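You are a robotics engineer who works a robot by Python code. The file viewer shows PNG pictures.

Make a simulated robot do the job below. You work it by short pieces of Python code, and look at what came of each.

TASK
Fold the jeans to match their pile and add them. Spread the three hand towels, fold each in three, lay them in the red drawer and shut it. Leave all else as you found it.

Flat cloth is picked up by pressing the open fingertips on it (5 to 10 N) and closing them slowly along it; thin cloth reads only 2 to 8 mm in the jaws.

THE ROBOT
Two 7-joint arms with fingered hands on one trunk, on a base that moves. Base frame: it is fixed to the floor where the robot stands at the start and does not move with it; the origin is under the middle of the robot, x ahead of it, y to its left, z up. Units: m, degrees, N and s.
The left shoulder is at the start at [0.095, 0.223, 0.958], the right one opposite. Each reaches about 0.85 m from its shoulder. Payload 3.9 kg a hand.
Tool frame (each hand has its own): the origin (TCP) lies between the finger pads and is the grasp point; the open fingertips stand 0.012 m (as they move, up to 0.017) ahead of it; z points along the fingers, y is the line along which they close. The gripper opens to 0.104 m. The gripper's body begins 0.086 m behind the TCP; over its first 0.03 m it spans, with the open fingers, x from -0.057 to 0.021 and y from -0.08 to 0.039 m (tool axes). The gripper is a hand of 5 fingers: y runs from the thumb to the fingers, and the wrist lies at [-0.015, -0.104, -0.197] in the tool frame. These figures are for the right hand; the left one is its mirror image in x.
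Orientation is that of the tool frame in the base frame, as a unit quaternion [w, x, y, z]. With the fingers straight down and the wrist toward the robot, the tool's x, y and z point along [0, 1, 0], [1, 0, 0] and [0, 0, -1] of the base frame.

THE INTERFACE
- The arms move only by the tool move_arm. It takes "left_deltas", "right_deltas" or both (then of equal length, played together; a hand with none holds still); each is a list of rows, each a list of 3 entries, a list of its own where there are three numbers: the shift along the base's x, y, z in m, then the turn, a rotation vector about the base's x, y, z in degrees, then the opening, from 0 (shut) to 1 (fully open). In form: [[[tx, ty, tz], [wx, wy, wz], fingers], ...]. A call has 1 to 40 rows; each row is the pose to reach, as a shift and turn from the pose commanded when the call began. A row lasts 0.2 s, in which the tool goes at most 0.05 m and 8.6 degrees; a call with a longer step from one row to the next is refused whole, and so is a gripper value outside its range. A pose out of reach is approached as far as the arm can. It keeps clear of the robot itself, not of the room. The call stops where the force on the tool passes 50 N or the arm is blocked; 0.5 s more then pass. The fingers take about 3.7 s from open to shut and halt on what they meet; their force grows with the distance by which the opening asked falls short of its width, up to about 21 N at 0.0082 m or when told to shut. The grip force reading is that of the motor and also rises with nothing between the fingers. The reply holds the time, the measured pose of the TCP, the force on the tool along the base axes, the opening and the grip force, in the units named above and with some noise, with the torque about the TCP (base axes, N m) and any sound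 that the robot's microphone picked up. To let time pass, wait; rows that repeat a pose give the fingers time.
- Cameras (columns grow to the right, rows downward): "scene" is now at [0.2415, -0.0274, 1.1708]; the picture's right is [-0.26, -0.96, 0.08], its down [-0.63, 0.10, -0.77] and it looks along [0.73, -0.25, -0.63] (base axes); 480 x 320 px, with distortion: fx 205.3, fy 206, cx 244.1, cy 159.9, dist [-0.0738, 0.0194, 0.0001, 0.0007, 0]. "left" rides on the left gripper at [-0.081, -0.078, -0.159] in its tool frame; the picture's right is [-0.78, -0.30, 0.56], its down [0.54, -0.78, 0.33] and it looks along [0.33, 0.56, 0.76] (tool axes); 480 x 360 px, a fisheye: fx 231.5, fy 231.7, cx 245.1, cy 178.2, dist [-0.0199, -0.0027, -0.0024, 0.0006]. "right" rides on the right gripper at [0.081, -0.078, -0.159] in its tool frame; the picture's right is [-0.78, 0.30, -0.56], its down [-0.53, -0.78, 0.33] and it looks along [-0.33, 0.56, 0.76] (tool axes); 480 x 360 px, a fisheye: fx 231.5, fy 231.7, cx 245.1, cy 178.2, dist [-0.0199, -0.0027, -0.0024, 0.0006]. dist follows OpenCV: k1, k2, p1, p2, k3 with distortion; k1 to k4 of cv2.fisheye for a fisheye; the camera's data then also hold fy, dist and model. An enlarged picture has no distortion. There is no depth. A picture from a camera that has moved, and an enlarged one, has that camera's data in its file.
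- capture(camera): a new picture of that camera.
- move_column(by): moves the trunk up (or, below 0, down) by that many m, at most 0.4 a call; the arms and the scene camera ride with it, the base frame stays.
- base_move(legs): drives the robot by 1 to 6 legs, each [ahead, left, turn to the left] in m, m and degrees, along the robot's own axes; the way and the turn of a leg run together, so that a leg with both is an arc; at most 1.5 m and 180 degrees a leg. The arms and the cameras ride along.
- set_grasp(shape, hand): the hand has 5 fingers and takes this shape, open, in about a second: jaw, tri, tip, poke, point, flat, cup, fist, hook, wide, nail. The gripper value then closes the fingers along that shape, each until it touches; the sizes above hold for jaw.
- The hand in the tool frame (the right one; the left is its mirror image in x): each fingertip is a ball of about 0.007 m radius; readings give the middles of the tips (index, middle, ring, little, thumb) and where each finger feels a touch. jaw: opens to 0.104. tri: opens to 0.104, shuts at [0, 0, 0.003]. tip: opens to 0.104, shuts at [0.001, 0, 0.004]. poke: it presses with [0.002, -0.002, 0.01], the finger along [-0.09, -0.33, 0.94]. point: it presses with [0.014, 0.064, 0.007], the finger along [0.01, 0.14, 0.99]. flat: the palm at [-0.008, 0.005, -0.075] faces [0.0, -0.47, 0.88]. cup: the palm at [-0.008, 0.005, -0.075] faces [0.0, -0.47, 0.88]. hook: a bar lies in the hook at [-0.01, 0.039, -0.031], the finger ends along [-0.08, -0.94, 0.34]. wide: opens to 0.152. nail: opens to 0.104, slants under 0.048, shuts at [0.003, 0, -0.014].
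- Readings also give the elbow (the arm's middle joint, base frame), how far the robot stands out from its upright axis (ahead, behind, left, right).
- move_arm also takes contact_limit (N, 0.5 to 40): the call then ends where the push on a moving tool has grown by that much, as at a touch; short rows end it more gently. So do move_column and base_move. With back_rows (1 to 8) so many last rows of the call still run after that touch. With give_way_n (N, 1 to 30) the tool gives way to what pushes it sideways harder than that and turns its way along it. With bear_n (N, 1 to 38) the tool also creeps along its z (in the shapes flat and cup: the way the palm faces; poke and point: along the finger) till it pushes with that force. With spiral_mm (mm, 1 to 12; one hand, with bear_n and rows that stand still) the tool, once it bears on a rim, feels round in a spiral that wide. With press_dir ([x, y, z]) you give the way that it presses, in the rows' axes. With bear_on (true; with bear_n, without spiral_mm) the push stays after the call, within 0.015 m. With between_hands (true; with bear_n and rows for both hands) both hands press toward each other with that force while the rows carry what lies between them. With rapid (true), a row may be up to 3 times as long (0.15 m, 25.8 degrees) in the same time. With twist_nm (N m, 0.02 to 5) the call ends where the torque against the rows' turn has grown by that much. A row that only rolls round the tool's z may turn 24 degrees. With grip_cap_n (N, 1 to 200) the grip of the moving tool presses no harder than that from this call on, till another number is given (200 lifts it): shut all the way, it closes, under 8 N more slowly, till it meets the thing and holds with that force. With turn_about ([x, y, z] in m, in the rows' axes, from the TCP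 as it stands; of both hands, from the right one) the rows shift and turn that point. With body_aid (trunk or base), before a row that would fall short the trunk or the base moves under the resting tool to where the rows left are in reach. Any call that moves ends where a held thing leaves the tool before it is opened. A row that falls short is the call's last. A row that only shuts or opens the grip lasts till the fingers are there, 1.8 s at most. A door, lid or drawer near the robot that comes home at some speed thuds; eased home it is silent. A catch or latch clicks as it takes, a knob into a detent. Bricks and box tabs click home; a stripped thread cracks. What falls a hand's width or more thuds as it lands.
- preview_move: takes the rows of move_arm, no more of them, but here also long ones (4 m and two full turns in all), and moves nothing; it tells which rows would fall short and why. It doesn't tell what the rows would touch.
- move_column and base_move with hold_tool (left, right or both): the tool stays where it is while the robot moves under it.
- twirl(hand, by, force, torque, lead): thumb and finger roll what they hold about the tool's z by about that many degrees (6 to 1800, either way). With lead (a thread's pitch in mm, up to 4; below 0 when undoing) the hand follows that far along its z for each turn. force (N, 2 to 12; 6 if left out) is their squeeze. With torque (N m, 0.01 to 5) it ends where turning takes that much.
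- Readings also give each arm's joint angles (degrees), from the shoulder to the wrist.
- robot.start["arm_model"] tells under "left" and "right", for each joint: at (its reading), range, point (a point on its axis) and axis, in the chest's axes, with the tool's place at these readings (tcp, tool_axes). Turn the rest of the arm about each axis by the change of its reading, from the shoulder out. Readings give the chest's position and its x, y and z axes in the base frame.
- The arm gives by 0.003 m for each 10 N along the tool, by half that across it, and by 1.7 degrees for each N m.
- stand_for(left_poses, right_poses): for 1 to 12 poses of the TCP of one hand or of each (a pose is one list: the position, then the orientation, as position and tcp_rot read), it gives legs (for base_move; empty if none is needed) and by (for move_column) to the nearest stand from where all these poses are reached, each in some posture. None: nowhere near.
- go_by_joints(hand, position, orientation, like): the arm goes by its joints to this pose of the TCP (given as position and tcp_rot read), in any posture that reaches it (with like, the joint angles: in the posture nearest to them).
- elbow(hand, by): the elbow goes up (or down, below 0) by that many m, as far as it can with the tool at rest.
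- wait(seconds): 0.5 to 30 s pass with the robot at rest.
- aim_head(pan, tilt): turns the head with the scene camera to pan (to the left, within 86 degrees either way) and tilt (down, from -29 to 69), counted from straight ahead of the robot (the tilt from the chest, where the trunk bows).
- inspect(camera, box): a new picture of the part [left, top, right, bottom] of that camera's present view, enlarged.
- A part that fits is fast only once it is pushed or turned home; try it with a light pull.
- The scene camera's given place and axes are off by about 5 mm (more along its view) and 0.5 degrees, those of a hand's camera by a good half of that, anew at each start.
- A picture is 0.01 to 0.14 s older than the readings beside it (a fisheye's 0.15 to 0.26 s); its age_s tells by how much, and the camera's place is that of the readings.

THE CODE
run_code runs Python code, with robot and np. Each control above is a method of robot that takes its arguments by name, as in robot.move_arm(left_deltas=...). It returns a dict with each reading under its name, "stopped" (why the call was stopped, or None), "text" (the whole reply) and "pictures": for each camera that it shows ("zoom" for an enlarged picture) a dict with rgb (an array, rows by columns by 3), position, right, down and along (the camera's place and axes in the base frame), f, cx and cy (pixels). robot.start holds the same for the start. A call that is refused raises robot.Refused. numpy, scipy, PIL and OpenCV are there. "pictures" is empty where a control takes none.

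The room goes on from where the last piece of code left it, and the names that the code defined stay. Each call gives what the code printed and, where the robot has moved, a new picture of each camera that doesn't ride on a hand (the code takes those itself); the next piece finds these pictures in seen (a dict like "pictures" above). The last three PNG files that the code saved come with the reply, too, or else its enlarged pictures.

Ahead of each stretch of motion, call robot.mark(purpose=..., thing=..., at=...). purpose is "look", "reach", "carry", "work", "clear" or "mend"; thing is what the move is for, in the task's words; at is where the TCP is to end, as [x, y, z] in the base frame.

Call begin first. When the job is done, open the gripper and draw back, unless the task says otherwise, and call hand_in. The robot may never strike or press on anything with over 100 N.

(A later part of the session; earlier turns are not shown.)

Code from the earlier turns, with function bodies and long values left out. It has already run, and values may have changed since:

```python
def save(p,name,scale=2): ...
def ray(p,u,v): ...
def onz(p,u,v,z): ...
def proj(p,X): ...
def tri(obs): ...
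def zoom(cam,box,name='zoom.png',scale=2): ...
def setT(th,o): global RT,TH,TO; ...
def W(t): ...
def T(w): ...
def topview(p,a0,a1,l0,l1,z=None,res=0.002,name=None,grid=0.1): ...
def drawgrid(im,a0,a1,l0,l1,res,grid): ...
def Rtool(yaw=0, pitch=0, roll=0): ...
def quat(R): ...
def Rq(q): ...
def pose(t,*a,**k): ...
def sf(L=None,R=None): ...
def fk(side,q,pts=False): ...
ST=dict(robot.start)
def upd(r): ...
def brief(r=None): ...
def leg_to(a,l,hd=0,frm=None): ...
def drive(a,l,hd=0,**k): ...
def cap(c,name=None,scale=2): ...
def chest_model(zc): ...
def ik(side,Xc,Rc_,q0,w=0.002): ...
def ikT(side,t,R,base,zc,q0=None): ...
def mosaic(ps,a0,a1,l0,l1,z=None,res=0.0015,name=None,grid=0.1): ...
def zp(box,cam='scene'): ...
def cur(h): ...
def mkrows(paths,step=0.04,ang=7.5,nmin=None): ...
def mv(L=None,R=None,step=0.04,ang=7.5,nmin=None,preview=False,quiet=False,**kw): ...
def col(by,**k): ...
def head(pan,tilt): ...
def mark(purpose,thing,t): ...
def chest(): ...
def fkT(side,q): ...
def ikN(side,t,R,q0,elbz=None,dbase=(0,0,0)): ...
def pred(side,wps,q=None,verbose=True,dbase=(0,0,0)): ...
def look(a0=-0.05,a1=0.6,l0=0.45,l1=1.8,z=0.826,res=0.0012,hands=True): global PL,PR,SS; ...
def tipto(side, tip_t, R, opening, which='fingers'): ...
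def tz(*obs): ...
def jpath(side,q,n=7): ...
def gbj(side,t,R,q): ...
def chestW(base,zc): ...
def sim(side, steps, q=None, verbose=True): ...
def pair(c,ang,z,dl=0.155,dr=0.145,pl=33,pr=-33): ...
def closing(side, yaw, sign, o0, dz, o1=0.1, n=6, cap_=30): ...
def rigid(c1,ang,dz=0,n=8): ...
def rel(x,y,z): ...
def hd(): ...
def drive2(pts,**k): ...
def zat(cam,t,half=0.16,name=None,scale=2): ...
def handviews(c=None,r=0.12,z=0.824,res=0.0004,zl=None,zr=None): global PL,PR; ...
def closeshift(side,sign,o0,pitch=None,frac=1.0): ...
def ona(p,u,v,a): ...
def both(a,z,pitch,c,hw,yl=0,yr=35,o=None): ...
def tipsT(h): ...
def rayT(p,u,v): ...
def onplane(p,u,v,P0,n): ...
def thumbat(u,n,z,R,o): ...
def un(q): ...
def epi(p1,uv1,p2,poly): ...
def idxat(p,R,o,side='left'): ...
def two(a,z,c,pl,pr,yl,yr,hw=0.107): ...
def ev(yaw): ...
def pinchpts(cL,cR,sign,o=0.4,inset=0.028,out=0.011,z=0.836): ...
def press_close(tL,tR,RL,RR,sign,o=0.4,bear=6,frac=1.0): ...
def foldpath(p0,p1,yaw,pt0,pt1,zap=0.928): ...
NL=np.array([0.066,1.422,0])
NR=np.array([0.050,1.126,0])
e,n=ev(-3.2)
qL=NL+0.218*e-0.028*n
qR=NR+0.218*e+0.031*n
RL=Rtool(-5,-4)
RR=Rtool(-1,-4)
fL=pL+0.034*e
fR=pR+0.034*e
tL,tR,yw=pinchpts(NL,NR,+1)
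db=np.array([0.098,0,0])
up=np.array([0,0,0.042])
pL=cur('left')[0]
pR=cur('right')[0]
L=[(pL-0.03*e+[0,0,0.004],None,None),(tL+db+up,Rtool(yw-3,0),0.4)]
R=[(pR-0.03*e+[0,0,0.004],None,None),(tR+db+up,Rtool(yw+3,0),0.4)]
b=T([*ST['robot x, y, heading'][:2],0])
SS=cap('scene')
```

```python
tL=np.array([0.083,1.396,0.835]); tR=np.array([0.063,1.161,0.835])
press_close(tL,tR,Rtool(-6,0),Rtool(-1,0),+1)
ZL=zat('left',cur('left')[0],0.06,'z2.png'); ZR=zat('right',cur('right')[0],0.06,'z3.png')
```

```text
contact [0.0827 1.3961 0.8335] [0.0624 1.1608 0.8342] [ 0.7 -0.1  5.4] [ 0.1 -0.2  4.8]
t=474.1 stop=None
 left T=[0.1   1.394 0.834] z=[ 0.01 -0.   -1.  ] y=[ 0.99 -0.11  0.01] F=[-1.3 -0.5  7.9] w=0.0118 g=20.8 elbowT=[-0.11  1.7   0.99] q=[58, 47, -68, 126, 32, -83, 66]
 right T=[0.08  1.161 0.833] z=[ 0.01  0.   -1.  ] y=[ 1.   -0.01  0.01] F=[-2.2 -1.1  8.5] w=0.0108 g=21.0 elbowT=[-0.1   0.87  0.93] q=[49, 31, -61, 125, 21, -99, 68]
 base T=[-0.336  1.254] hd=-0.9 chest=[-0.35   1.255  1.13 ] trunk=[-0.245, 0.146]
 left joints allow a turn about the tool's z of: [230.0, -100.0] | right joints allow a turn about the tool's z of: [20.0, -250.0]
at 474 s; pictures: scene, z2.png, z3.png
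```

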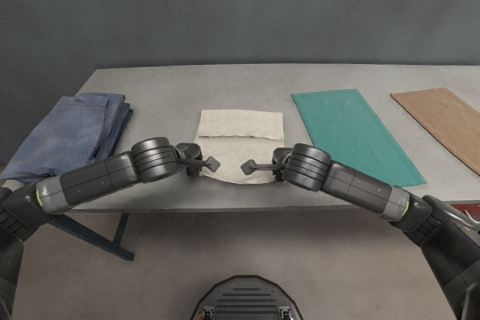

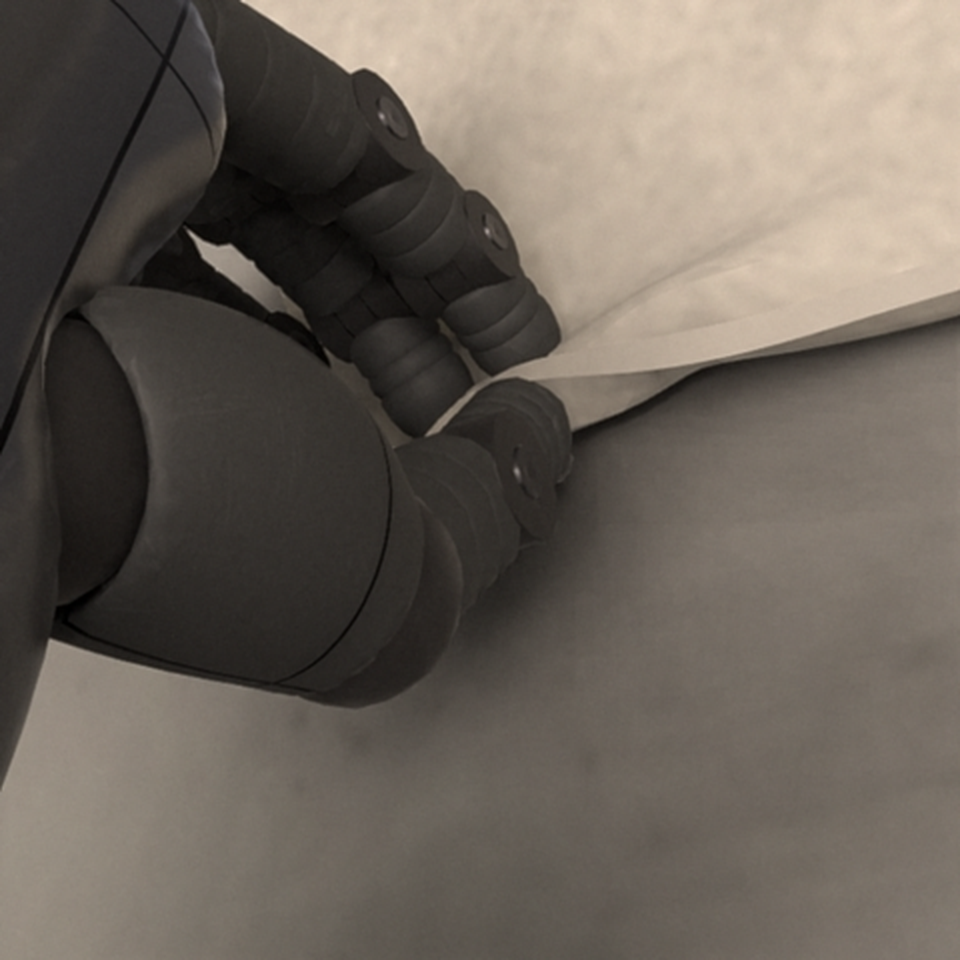

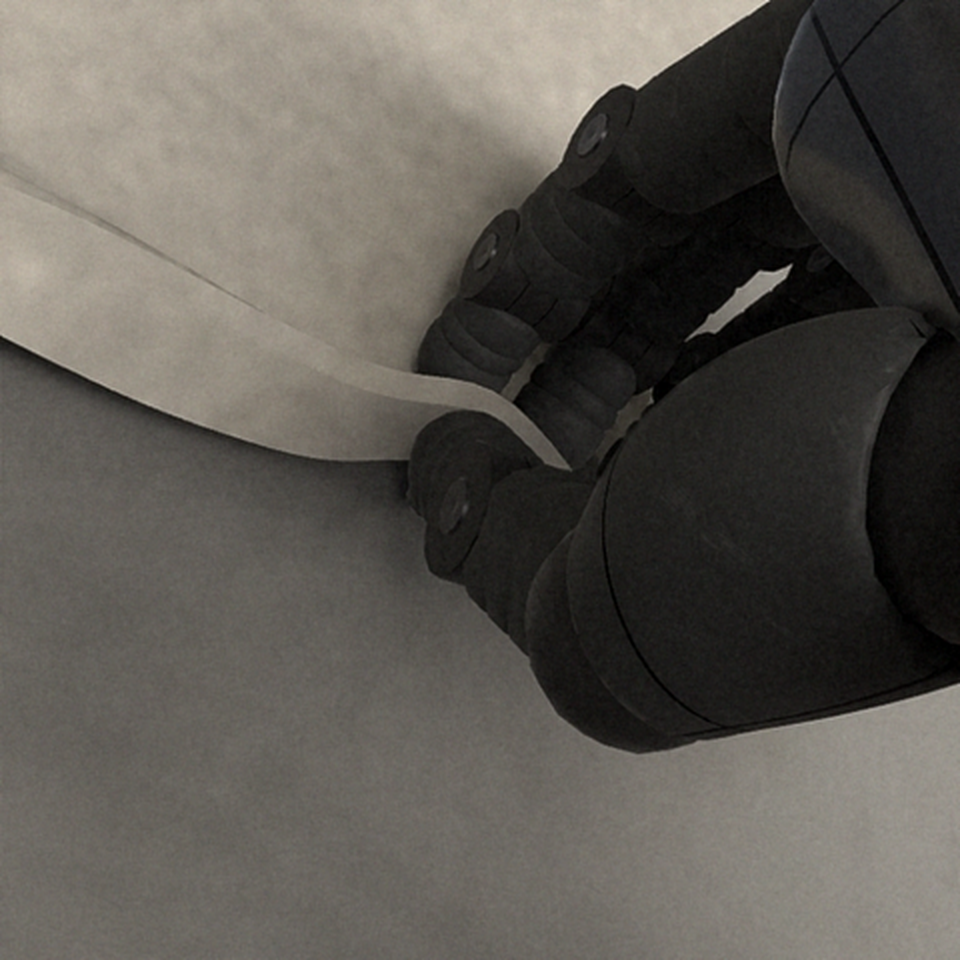

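```python
pL=cur('left')[0]; pR=cur('right')[0]
qL=np.array([0.363,1.378,0.858]); qR=np.array([0.343,1.144,0.858])
L=foldpath(pL,qL,-6,0,-12,0.948); R=foldpath(pR,qR,-1,0,-12,0.948)
pred('left',L);pred('right',R)
mv(L=L,R=R,step=0.02,preview=True)
```

```text
left [0.131 1.392 0.883] q [ 66  44 -64 120  43 -87  61] err 0.0 0.0 elbow [-0.083  1.689  1.015]
left [0.184 1.389 0.93 ] q [ 74  38 -62 107  51 -90  53] err 0.0 0.0 elbow [-0.051  1.662  1.04 ]
left [0.231 1.386 0.948] q [ 78  32 -61  93  53 -89  46] err 0.0 0.0 elbow [-0.028  1.634  1.056]
left [0.279 1.383 0.933] q [ 80  26 -62  77  54 -84  38] err 0.0 0.0 elbow [-0.011  1.601  1.061]
left [0.331 1.38  0.892] q [ 81  16 -64  53  54 -76  27] err 0.0 0.0 elbow [0.005 1.549 1.062]
left [0.363 1.378 0.858] q [ 83   6 -63  29  55 -68  16] err 0.0 0.0 elbow [0.015 1.49  1.071]
right [0.111 1.159 0.883] q [  57   29  -56  120   31 -103   64] err 0.0 0.0 elbow [-0.077  0.884  0.958]
right [0.164 1.155 0.93 ] q [  65   25  -52  108   38 -104   57] err 0.0 0.0 elbow [-0.046  0.903  0.991]
right [0.211 1.152 0.948] q [  71   22  -51   95   41 -101   50] err 0.0 0.0 elbow [-0.028  0.921  1.014]
right [0.259 1.149 0.933] q [ 73  18 -52  80  41 -95  43] err 0.0 0.0 elbow [-0.017  0.942  1.025]
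right [0.311 1.146 0.892] q [ 75  12 -53  59  41 -84  35] err 0.0 0.0 elbow [-0.006  0.977  1.033]
right [0.343 1.144 0.858] q [ 78   5 -53  39  41 -75  27] err 0.0 0.0 elbow [0.002 1.016 1.046]
20 rows: every row is in reach
left fingertips at the last pose, as now bent (base frame): [[1.149, 0.664, 0.846], [1.153, 0.68, 0.848], [1.156, 0.695, 0.851], [1.165, 0.709, 0.862], [1.137, 0.671, 0.854]]
right fingertips at the last pose, as now bent (base frame): [[1.081, 0.452, 0.847], [1.075, 0.436, 0.849], [1.069, 0.42, 0.852], [1.07, 0.404, 0.864], [1.066, 0.451, 0.855]]
at 474 s; pictures: scene
```

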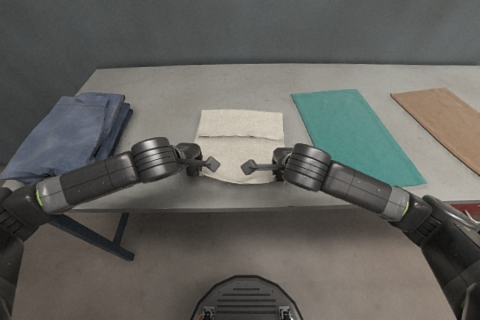

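```python
mark('work','white towel: fold the near third',(qL+qR)/2)
mv(L=L,R=R,step=0.02)
look(0.1,0.55,1.0,1.55,z=0.836,res=0.0007)
```

```text
t=479.3 stop=None
 left T=[0.365 1.378 0.854] z=[-0.21  0.02 -0.98] y=[ 0.97 -0.1  -0.21] F=[ 0.  -0.2 -0.2] w=0.0063 g=21.0 elbowT=[0.02 1.5  1.07] q=[82, 7, -62, 32, 54, -68, 17]
 right T=[0.345 1.144 0.854] z=[-0.21  0.   -0.98] y=[ 0.98 -0.02 -0.21] F=[-0.7  0.8  0.7] w=0.0042 g=21.1 elbowT=[0.   1.01 1.04] q=[76, 5, -52, 41, 39, -76, 28]
 base T=[-0.336  1.254] hd=-0.9 chest=[-0.345  1.255  1.13 ] trunk=[-0.245, 0.146]
 left joints allow a turn about the tool's z of: [20.0, -30.0] | right joints allow a turn about the tool's z of: [30.0, -40.0]
at 479 s; pictures: scene, scene.png, top.png, hands.png
```

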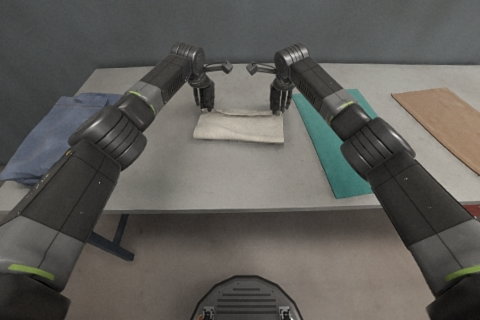

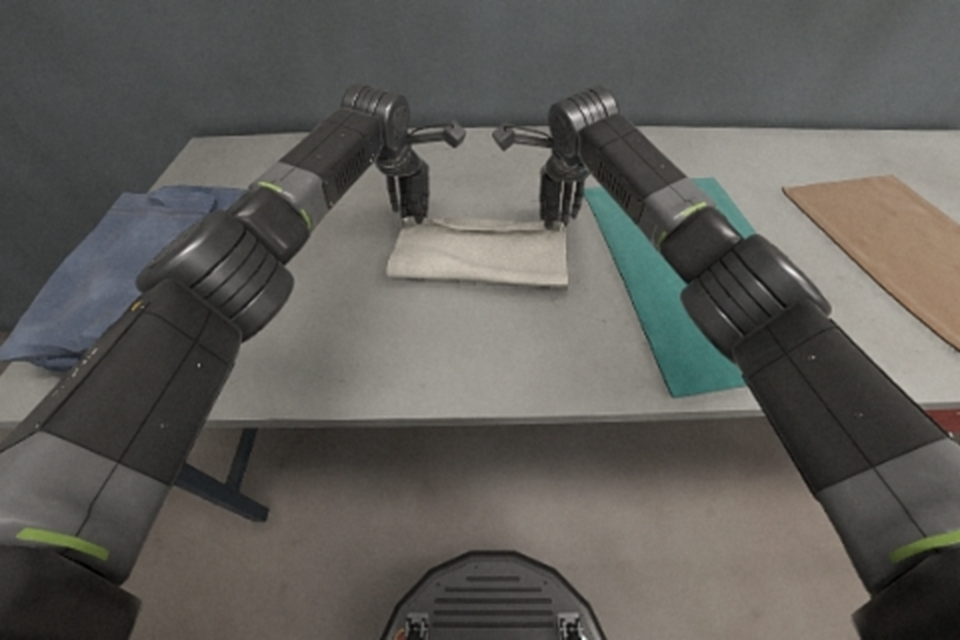

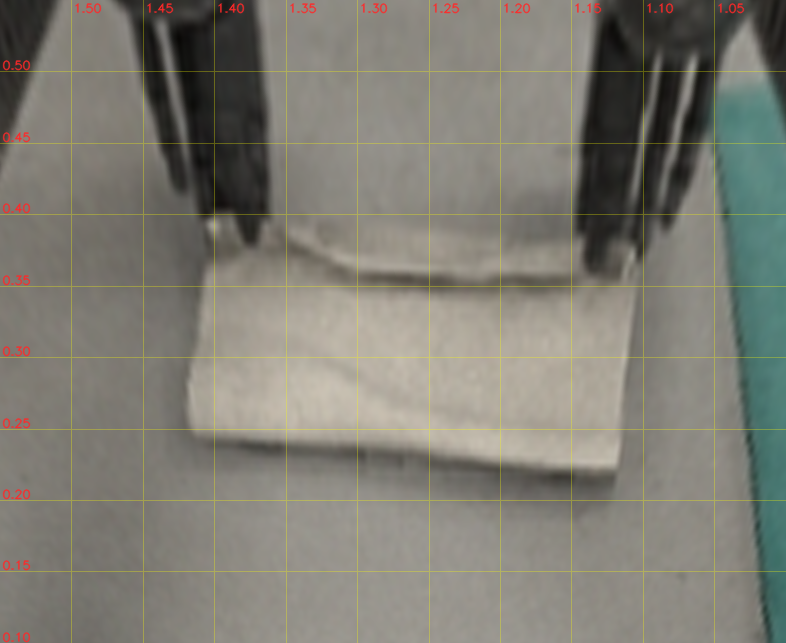

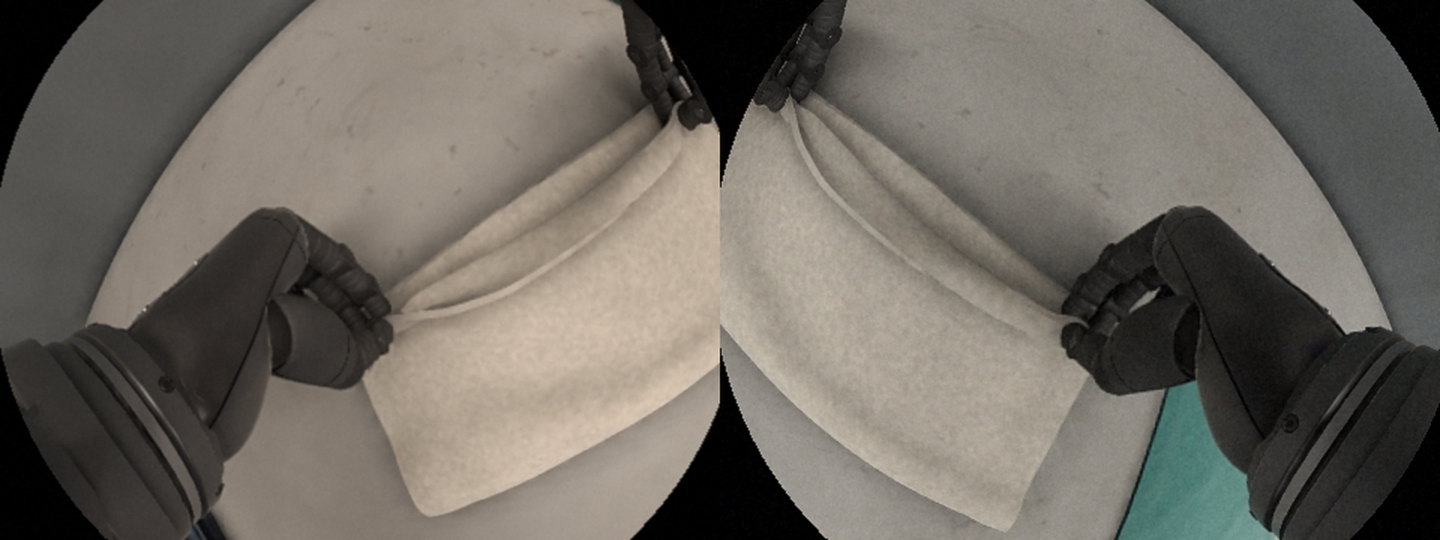

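```python
RL=Rtool(-6,6); RR=Rtool(-1,6)
thL=tipsT('left')[4]; thR=tipsT('right')[4]; print(thL,thR)
def thp(side,p,z,R,o): return (tipto(side,[p[0],p[1],z],R,o,'thumb'),R,o)
L=[thp('left',thL,0.844,RL,0.6),thp('left',thL+0.022*e,0.843,Rtool(-6,10),0.6)]
R=[thp('right',thR,0.844,RR,0.6),thp('right',thR+0.022*e,0.843,Rtool(-1,10),0.6)]
pred('left',L);pred('right',R)
mark('clear','white towel',(L[1][0]+R[1][0])/2)
mv(L=L,R=R,nmin=[11,3])
look(0.1,0.55,1.0,1.55,z=0.836,res=0.0007)
```

```text
[0.3626 1.3759 0.8539] [0.3418 1.1458 0.8525]
left [0.401 1.372 0.858] q [ 76  13 -64  47  43 -54  29] err 0.0 0.0 elbow [0.006 1.532 1.036]
left [0.422 1.371 0.86 ] q [ 77  11 -64  41  41 -48  28] err 0.0 0.0 elbow [0.009 1.519 1.038]
right [0.38  1.145 0.858] q [ 71  10 -54  53  28 -63  37] err 0.0 0.0 elbow [-0.008  0.986  1.01 ]
right [0.402 1.144 0.86 ] q [ 72   9 -55  49  26 -57  37] err 0.0 0.0 elbow [-0.005  0.995  1.013]
t=482.8 stop=None
 left T=[0.422 1.37  0.86 ] z=[ 0.17 -0.01 -0.99] y=[ 0.98 -0.11  0.17] F=[-0.3 -0.2  0.4] w=0.0600 g=0.0 elbowT=[0.01 1.52 1.04] q=[77, 12, -66, 42, 42, -48, 29]
 right T=[0.401 1.144 0.86 ] z=[ 0.17 -0.01 -0.99] y=[ 0.99 -0.02  0.17] F=[-0.  -0.4 -0.2] w=0.0629 g=0.0 elbowT=[-0.01  0.99  1.02] q=[72, 9, -56, 49, 27, -57, 38]
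 base T=[-0.336  1.254] hd=-0.9 chest=[-0.345  1.255  1.129] trunk=[-0.245, 0.146]
 left joints allow a turn about the tool's z of: [30.0, -40.0] | right joints allow a turn about the tool's z of: [40.0, -50.0]
at 483 s; pictures: scene, scene.png, top.png, hands.png
```

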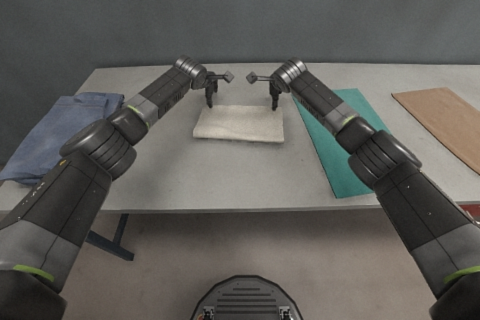

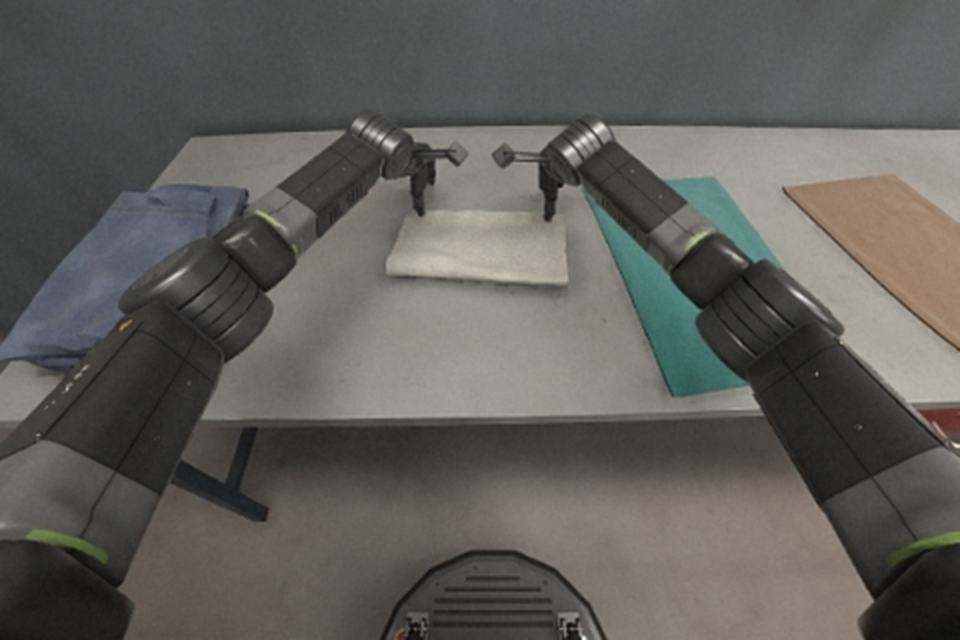

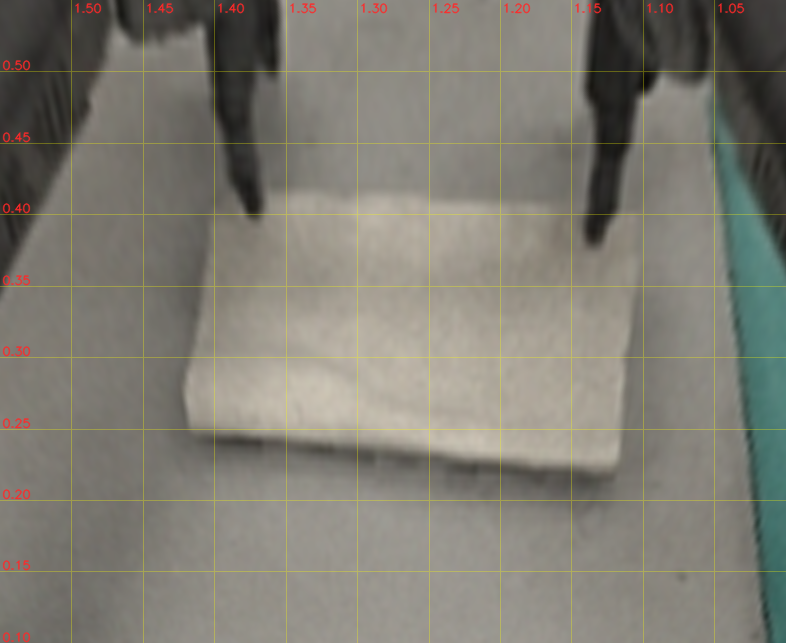

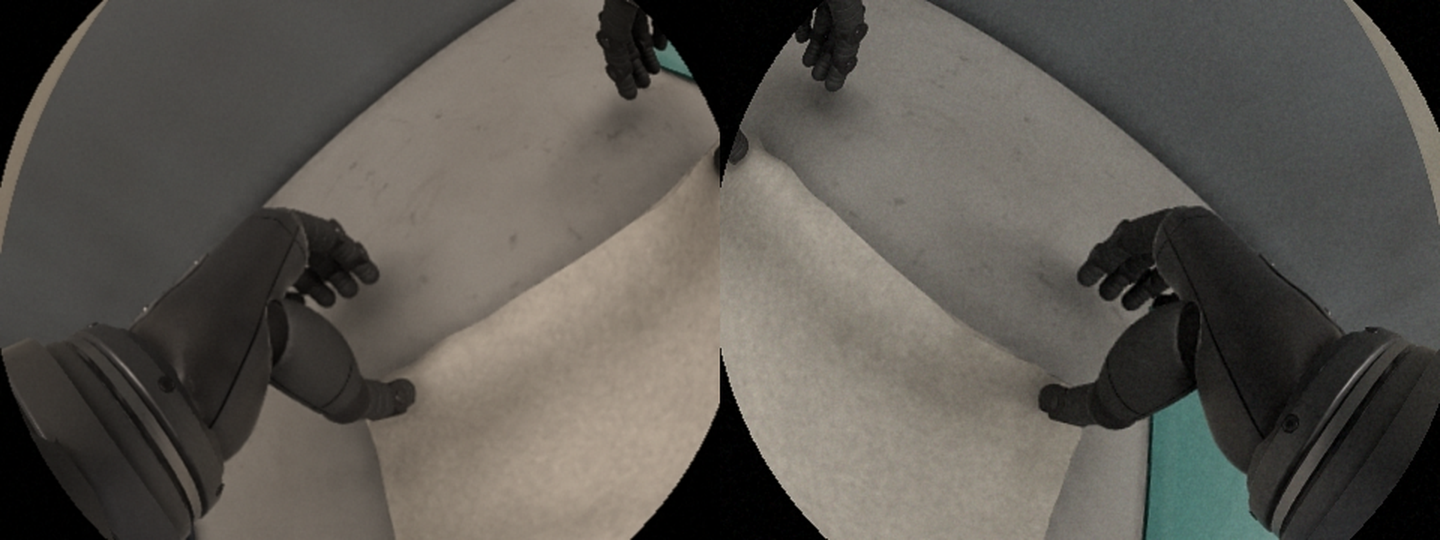

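```python
tL,tR,yw=pinchpts((0.020,1.003),(0.059,0.713),+1); print(tL,tR,yw)
B=(-0.345,0.808,7.0)
def relB(t,B):
    e_,n_2=ev(B[2]); d=np.array(t)-[B[0],B[1],0]; return d@e_,d@n_2,t[2]
up=np.array([0,0,0.05])
pL=cur('left')[0]; pR=cur('right')[0]; h0=hd()
L=[(pL+[-0.005,0,0.035],None,None),(rel(*relB(tL+up,B)),Rtool(yw-B[2]+h0-3,0),0.4)]
R=[(pR+[-0.005,0,0.035],None,None),(rel(*relB(tR+up,B)),Rtool(yw-B[2]+h0+3,0),0.4)]
pred('left',L);pred('right',R)
mark('reach','teal towel near corners',(tL+tR)/2)
mv(L=L,R=R,step=0.035,quiet=True)
SS=cap('scene'); mosaic([SS],0.1,0.55,1.0,1.55,z=0.836,res=0.0007,grid=0.05,name='top.png')
drive(*B)
handviews(zl=0.825,zr=0.825)
```

```text
[0.0409 0.9776 0.836 ] [0.0724 0.7431 0.836 ] 7.65934047243243
left [0.417 1.37  0.895] q [ 80  14 -66  47  43 -53  30] err 0.0 0.0 elbow [0.011 1.534 1.053]
left [0.069 1.369 0.886] q [ 65  42 -67 133  38 -98  74] err 0.0 0.0 elbow [-0.075  1.679  1.004]
right [0.396 1.144 0.895] q [ 75  11 -56  53  28 -62  38] err 0.0 0.0 elbow [-0.001  0.984  1.027]
right [0.068 1.132 0.886] q [  54   37  -55  133   33 -103   65] err 0.0 0.0 elbow [-0.101  0.844  0.958]
t=488.6 stop=None
 left T=[0.042 0.983 0.886] z=[ 0. -0. -1.] y=[1.   0.08 0.  ] F=[0.4 0.2 0.4] w=0.0422 g=0.0 elbowT=[-0.15  1.27  1.  ] q=[63, 41, -66, 133, 37, -98, 74]
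 right T=[0.073 0.748 0.886] z=[ 0.01 -0.   -1.  ] y=[0.98 0.18 0.01] F=[-0.4 -0.2  0.2] w=0.0429 g=0.0 elbowT=[-0.06  0.44  0.96] q=[52, 36, -54, 133, 32, -103, 64]
 base T=[-0.349  0.814] hd=7.0 chest=[-0.355  0.813  1.13 ] trunk=[-0.245, 0.146]
at 489 s; pictures: scene, top.png, hands.png, t1.png
```

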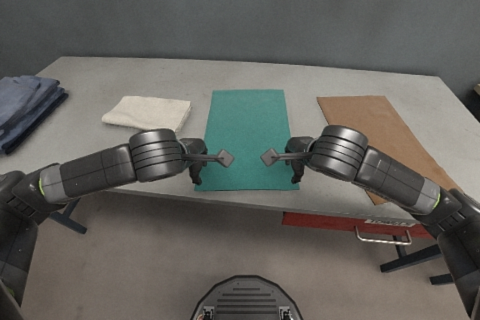

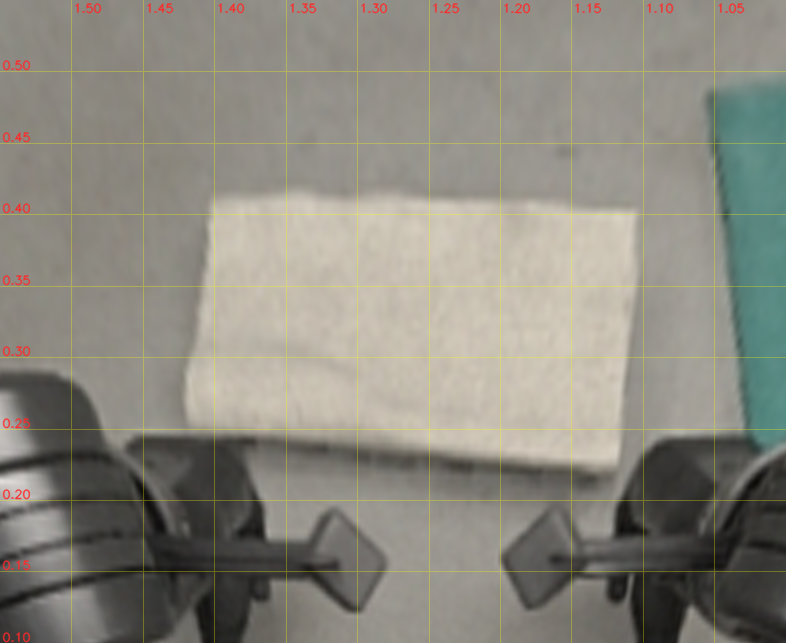

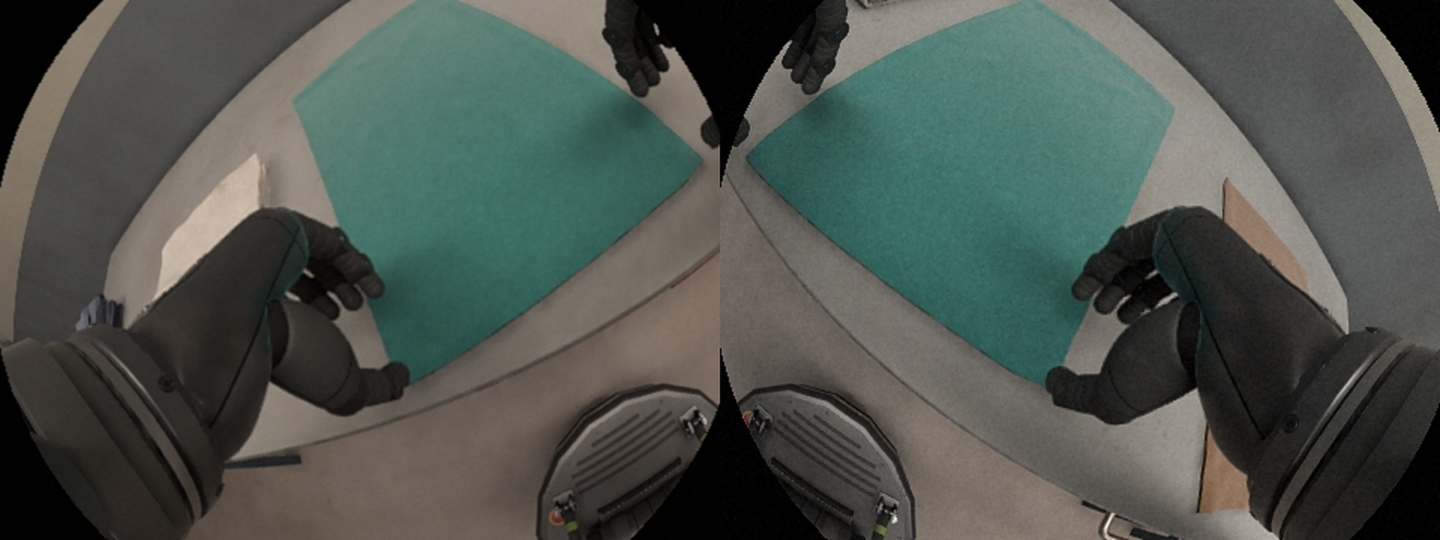

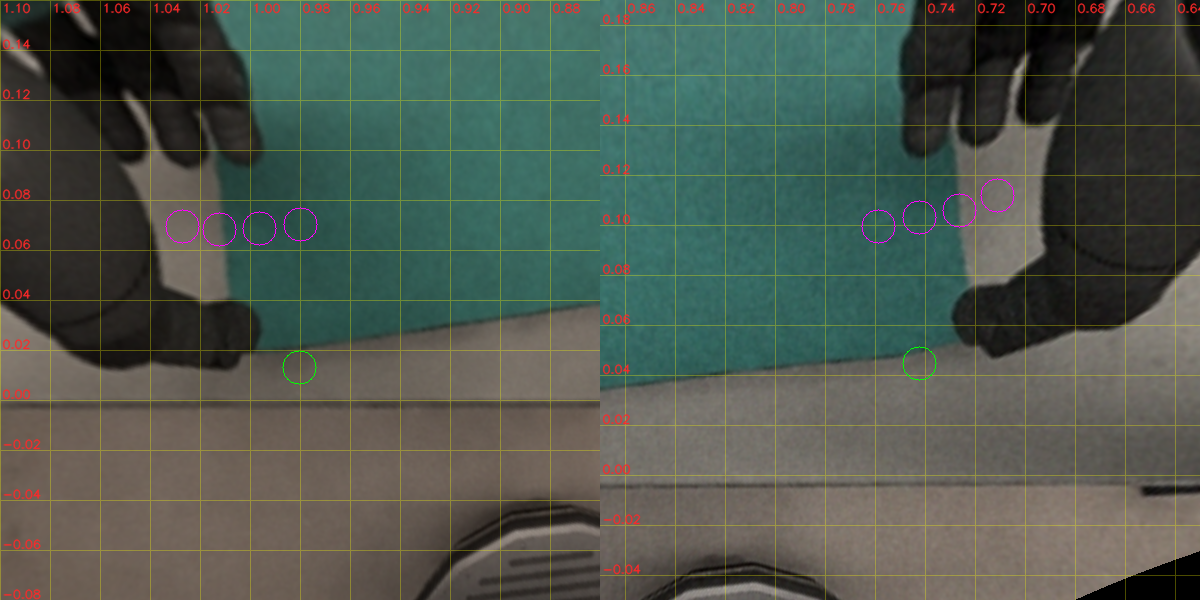

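```python
SS=cap('scene'); mosaic([SS],-0.05,0.6,0.6,1.15,z=0.824,res=0.0007,grid=0.05,name='top.png')
tL=np.array([0.040,0.979,0.835]); tR=np.array([0.066,0.750,0.835])
press_close(tL,tR,Rtool(4,0),Rtool(10,0),+1)
ZL=zat('left',cur('left')[0],0.06,'z2.png'); ZR=zat('right',cur('right')[0],0.06,'z3.png')
```

```text
contact [0.0408 0.9772 0.8337] [0.0659 0.7485 0.8341] [0.5 0.2 4.3] [0.  0.3 4.2]
t=494.3 stop=None
 left T=[0.059 0.979 0.833] z=[ 0.01 -0.   -1.  ] y=[1.   0.07 0.01] F=[-1.2  1.   8.1] w=0.0110 g=20.6 elbowT=[-0.16  1.26  0.98] q=[58, 41, -70, 127, 28, -90, 72]
 right T=[0.083 0.752 0.833] z=[ 0.01  0.   -1.  ] y=[0.98 0.18 0.01] F=[-1.5 -1.1  8.2] w=0.0097 g=20.8 elbowT=[-0.08  0.44  0.94] q=[47, 36, -58, 127, 24, -95, 63]
 base T=[-0.349  0.814] hd=7.0 chest=[-0.357  0.812  1.13 ] trunk=[-0.245, 0.146]
 left joints allow a turn about the tool's z of: [240.0, -90.0] | right joints allow a turn about the tool's z of: [30.0, -240.0]
at 494 s; pictures: scene, top.png, z2.png, z3.png
```

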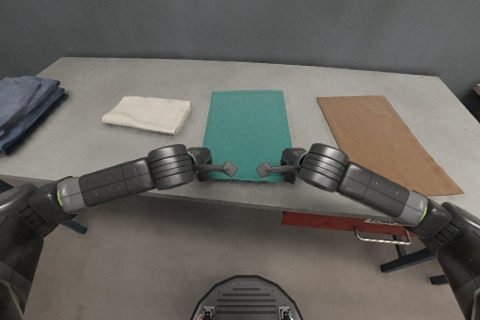

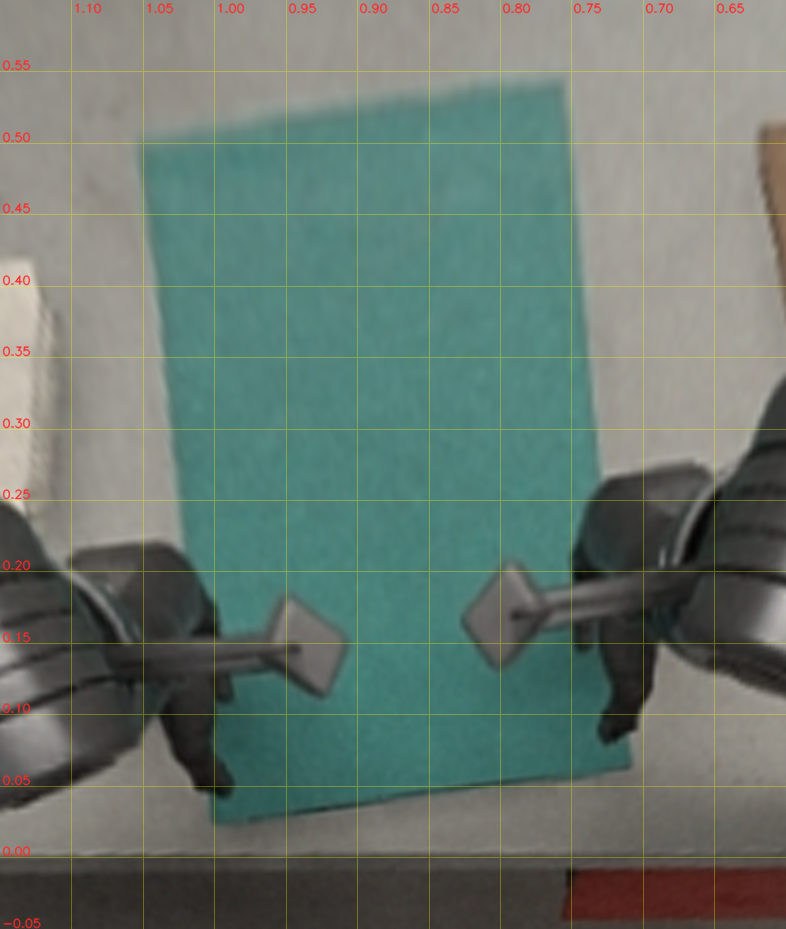

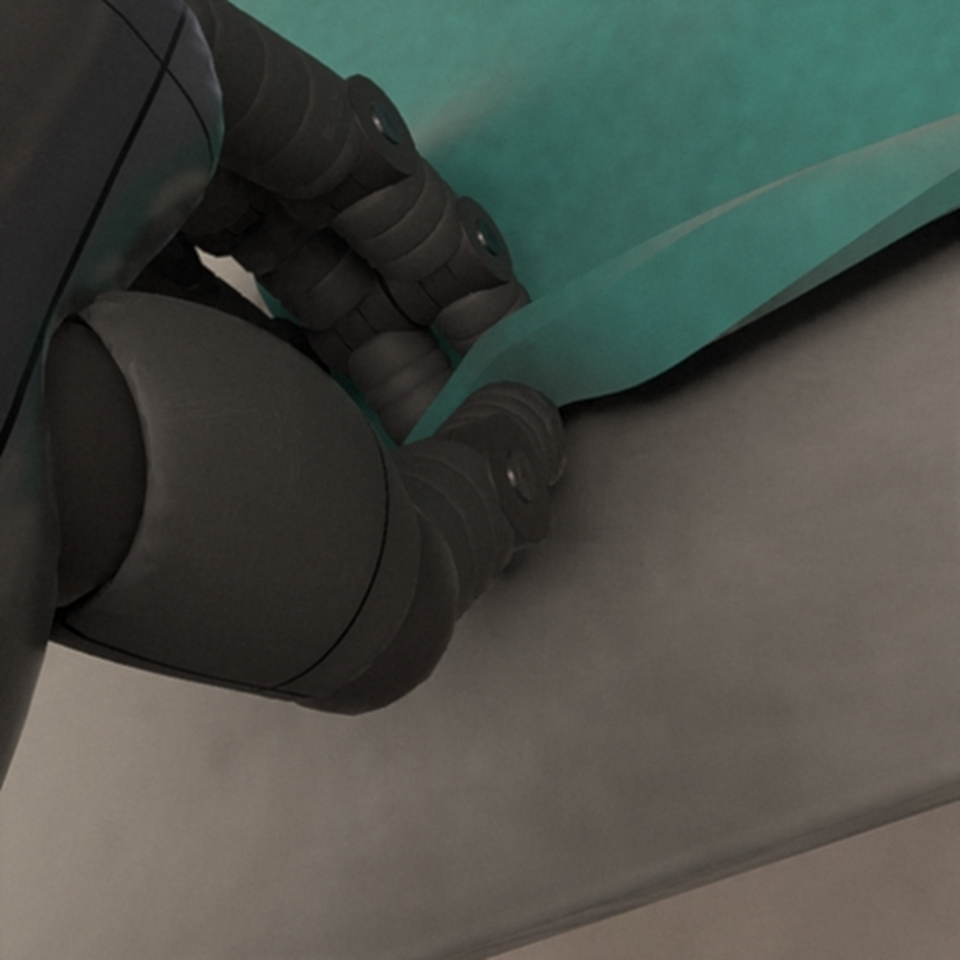

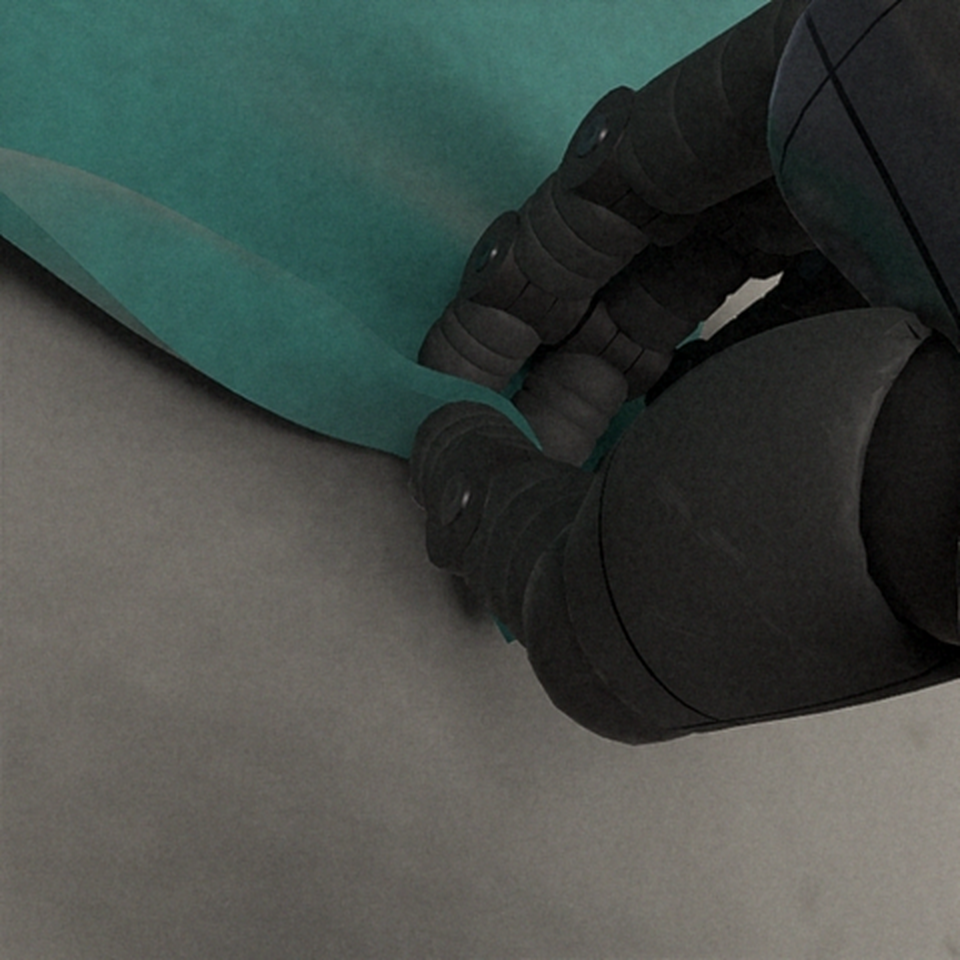

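```python
NL=np.array([0.018,1.005,0]); NR=np.array([0.053,0.718,0]); e,n=ev(6.0)
pL=cur('left')[0]; pR=cur('right')[0]
print((pL-NL)@e,(pR-NR)@e,(pL-NL)@n,(pR-NR)@n)
qL=NL+0.266*e-0.028*n; qR=NR+0.268*e+0.029*n; qL[2]=qR[2]=0.849
print(np.linalg.norm(qL-qR),np.linalg.norm(pL-pR))
L=foldpath(pL,qL,4,0,-12,0.93); R=foldpath(pR,qR,9,0,-12,0.93)
pred('left',L[1::2]);pred('right',R[1::2])
mark('work','teal towel: fold the near third',(qL+qR)/2)
mv(L=L,R=R,step=0.02)
look(0.05,0.6,0.6,1.15,z=0.828,res=0.0007)
```

```text
0.037888774292412136 0.03322089346195091 -0.029913181314676098 0.030876296004352405
0.2321861288889221 0.22829704334484932
left [0.131 0.987 0.914] q [ 71  35 -63 111  46 -94  60] err 0.0 0.0 elbow [-0.111  1.242  1.025]
left [0.213 0.997 0.917] q [ 76  27 -62  87  50 -88  47] err 0.0 0.0 elbow [-0.077  1.204  1.042]
left [0.285 1.005 0.849] q [ 76  15 -64  56  50 -76  33] err 0.0 0.0 elbow [-0.05   1.144  1.037]
right [0.158 0.759 0.914] q [  62   30  -51  112   39 -101   54] err 0.0 0.0 elbow [-0.024  0.477  0.982]
right [0.242 0.768 0.917] q [ 69  23 -51  87  42 -94  43] err 0.0 0.0 elbow [0.003 0.517 1.009]
right [0.317 0.775 0.849] q [ 72  13 -53  56  42 -79  30] err 0.0 0.0 elbow [0.016 0.575 1.017]
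t=498.7 stop=None
 left T=[0.286 1.005 0.844] z=[-0.21 -0.02 -0.98] y=[ 0.97  0.07 -0.21] F=[-0.2 -0.   0.4] w=0.0042 g=20.9 elbowT=[-0.05  1.15  1.03] q=[75, 15, -63, 58, 49, -76, 34]
 right T=[0.318 0.775 0.845] z=[-0.21 -0.03 -0.98] y=[ 0.97  0.15 -0.21] F=[-0.4  0.6  0.5] w=0.0055 g=21.0 elbowT=[0.02 0.57 1.01] q=[71, 13, -52, 57, 41, -80, 30]
 base T=[-0.349  0.814] hd=7.0 chest=[-0.353  0.812  1.131] trunk=[-0.245, 0.146]
 left joints allow a turn about the tool's z of: [50.0, -60.0] | right joints allow a turn about the tool's z of: [50.0, -50.0]
at 501 s; pictures: scene, scene.png, top.png, hands.png
```

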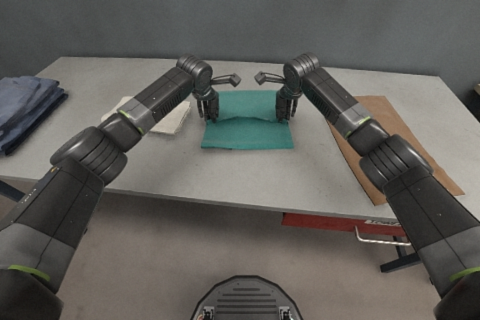

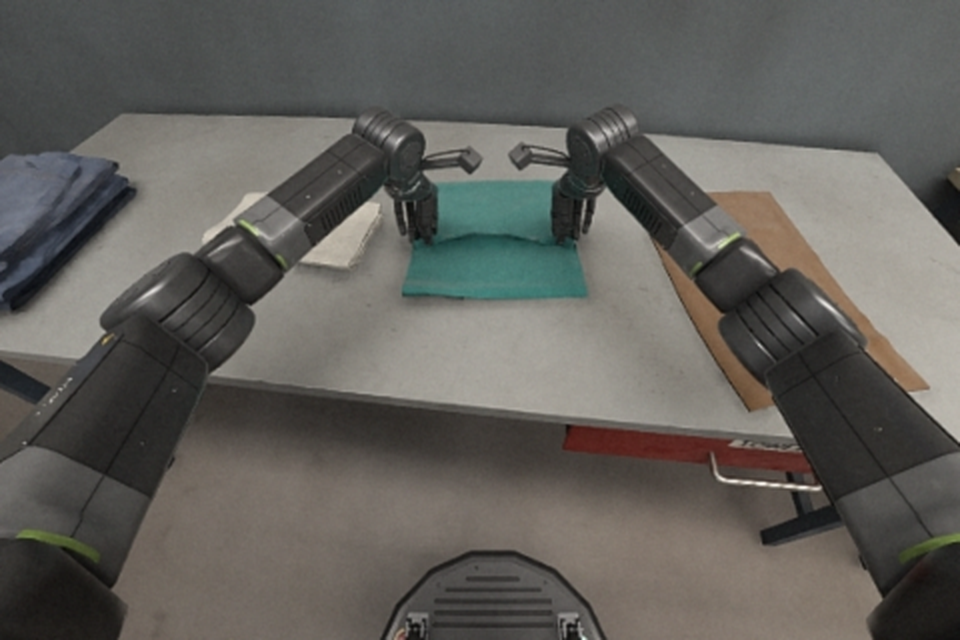

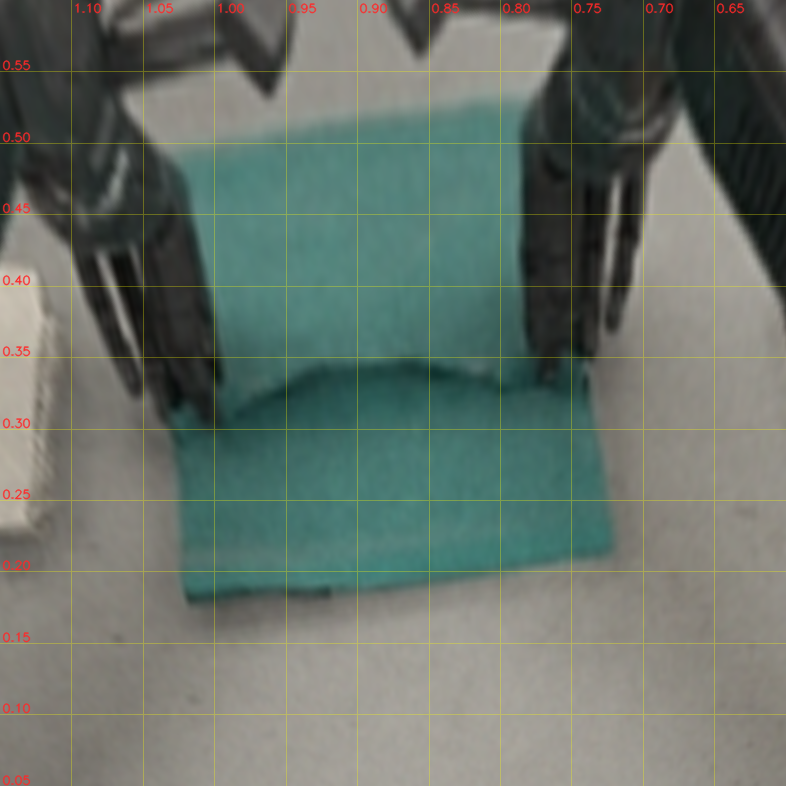

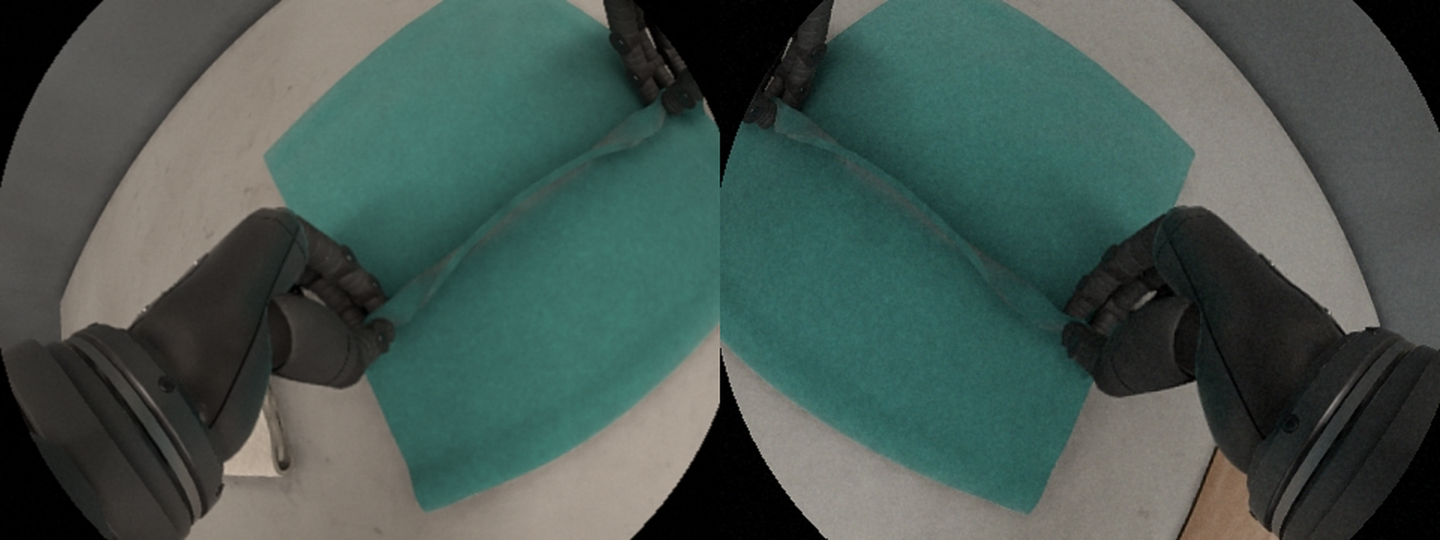

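```python
thL=tipsT('left')[4]; thR=tipsT('right')[4]; print(thL,thR)
L=[thp('left',thL-0.010*e,0.834,Rtool(4,6),0.6),thp('left',thL+0.028*e,0.833,Rtool(4,10),0.6)]
R=[thp('right',thR-0.010*e,0.834,Rtool(9,6),0.6),thp('right',thR+0.028*e,0.833,Rtool(9,10),0.6)]
mark('clear','teal towel',(L[1][0]+R[1][0])/2)
mv(L=L,R=R,nmin=[11,4])
look(0.05,0.6,0.6,1.15,z=0.828,res=0.0007)
```

```text
[0.2842 1.0028 0.8443] [0.3151 0.7761 0.8455]
t=504.6 stop=None
 left T=[0.35  1.009 0.85 ] z=[ 0.17  0.02 -0.99] y=[0.98 0.07 0.17] F=[ 0.3 -0.2 -0.3] w=0.0619 g=0.0 elbowT=[-0.06  1.15  1.02] q=[72, 17, -66, 61, 32, -57, 43]
 right T=[0.381 0.785 0.849] z=[ 0.17  0.02 -0.99] y=[0.97 0.15 0.17] F=[ 0.1 -0.6  0.1] w=0.0625 g=0.0 elbowT=[0.01 0.56 0.99] q=[67, 14, -53, 60, 25, -59, 37]
 base T=[-0.349  0.814] hd=7.0 chest=[-0.353  0.812  1.13 ] trunk=[-0.245, 0.146]
 left joints allow a turn about the tool's z of: [60.0, -60.0] | right joints allow a turn about the tool's z of: [60.0, -60.0]
at 505 s; pictures: scene, scene.png, top.png, hands.png
```

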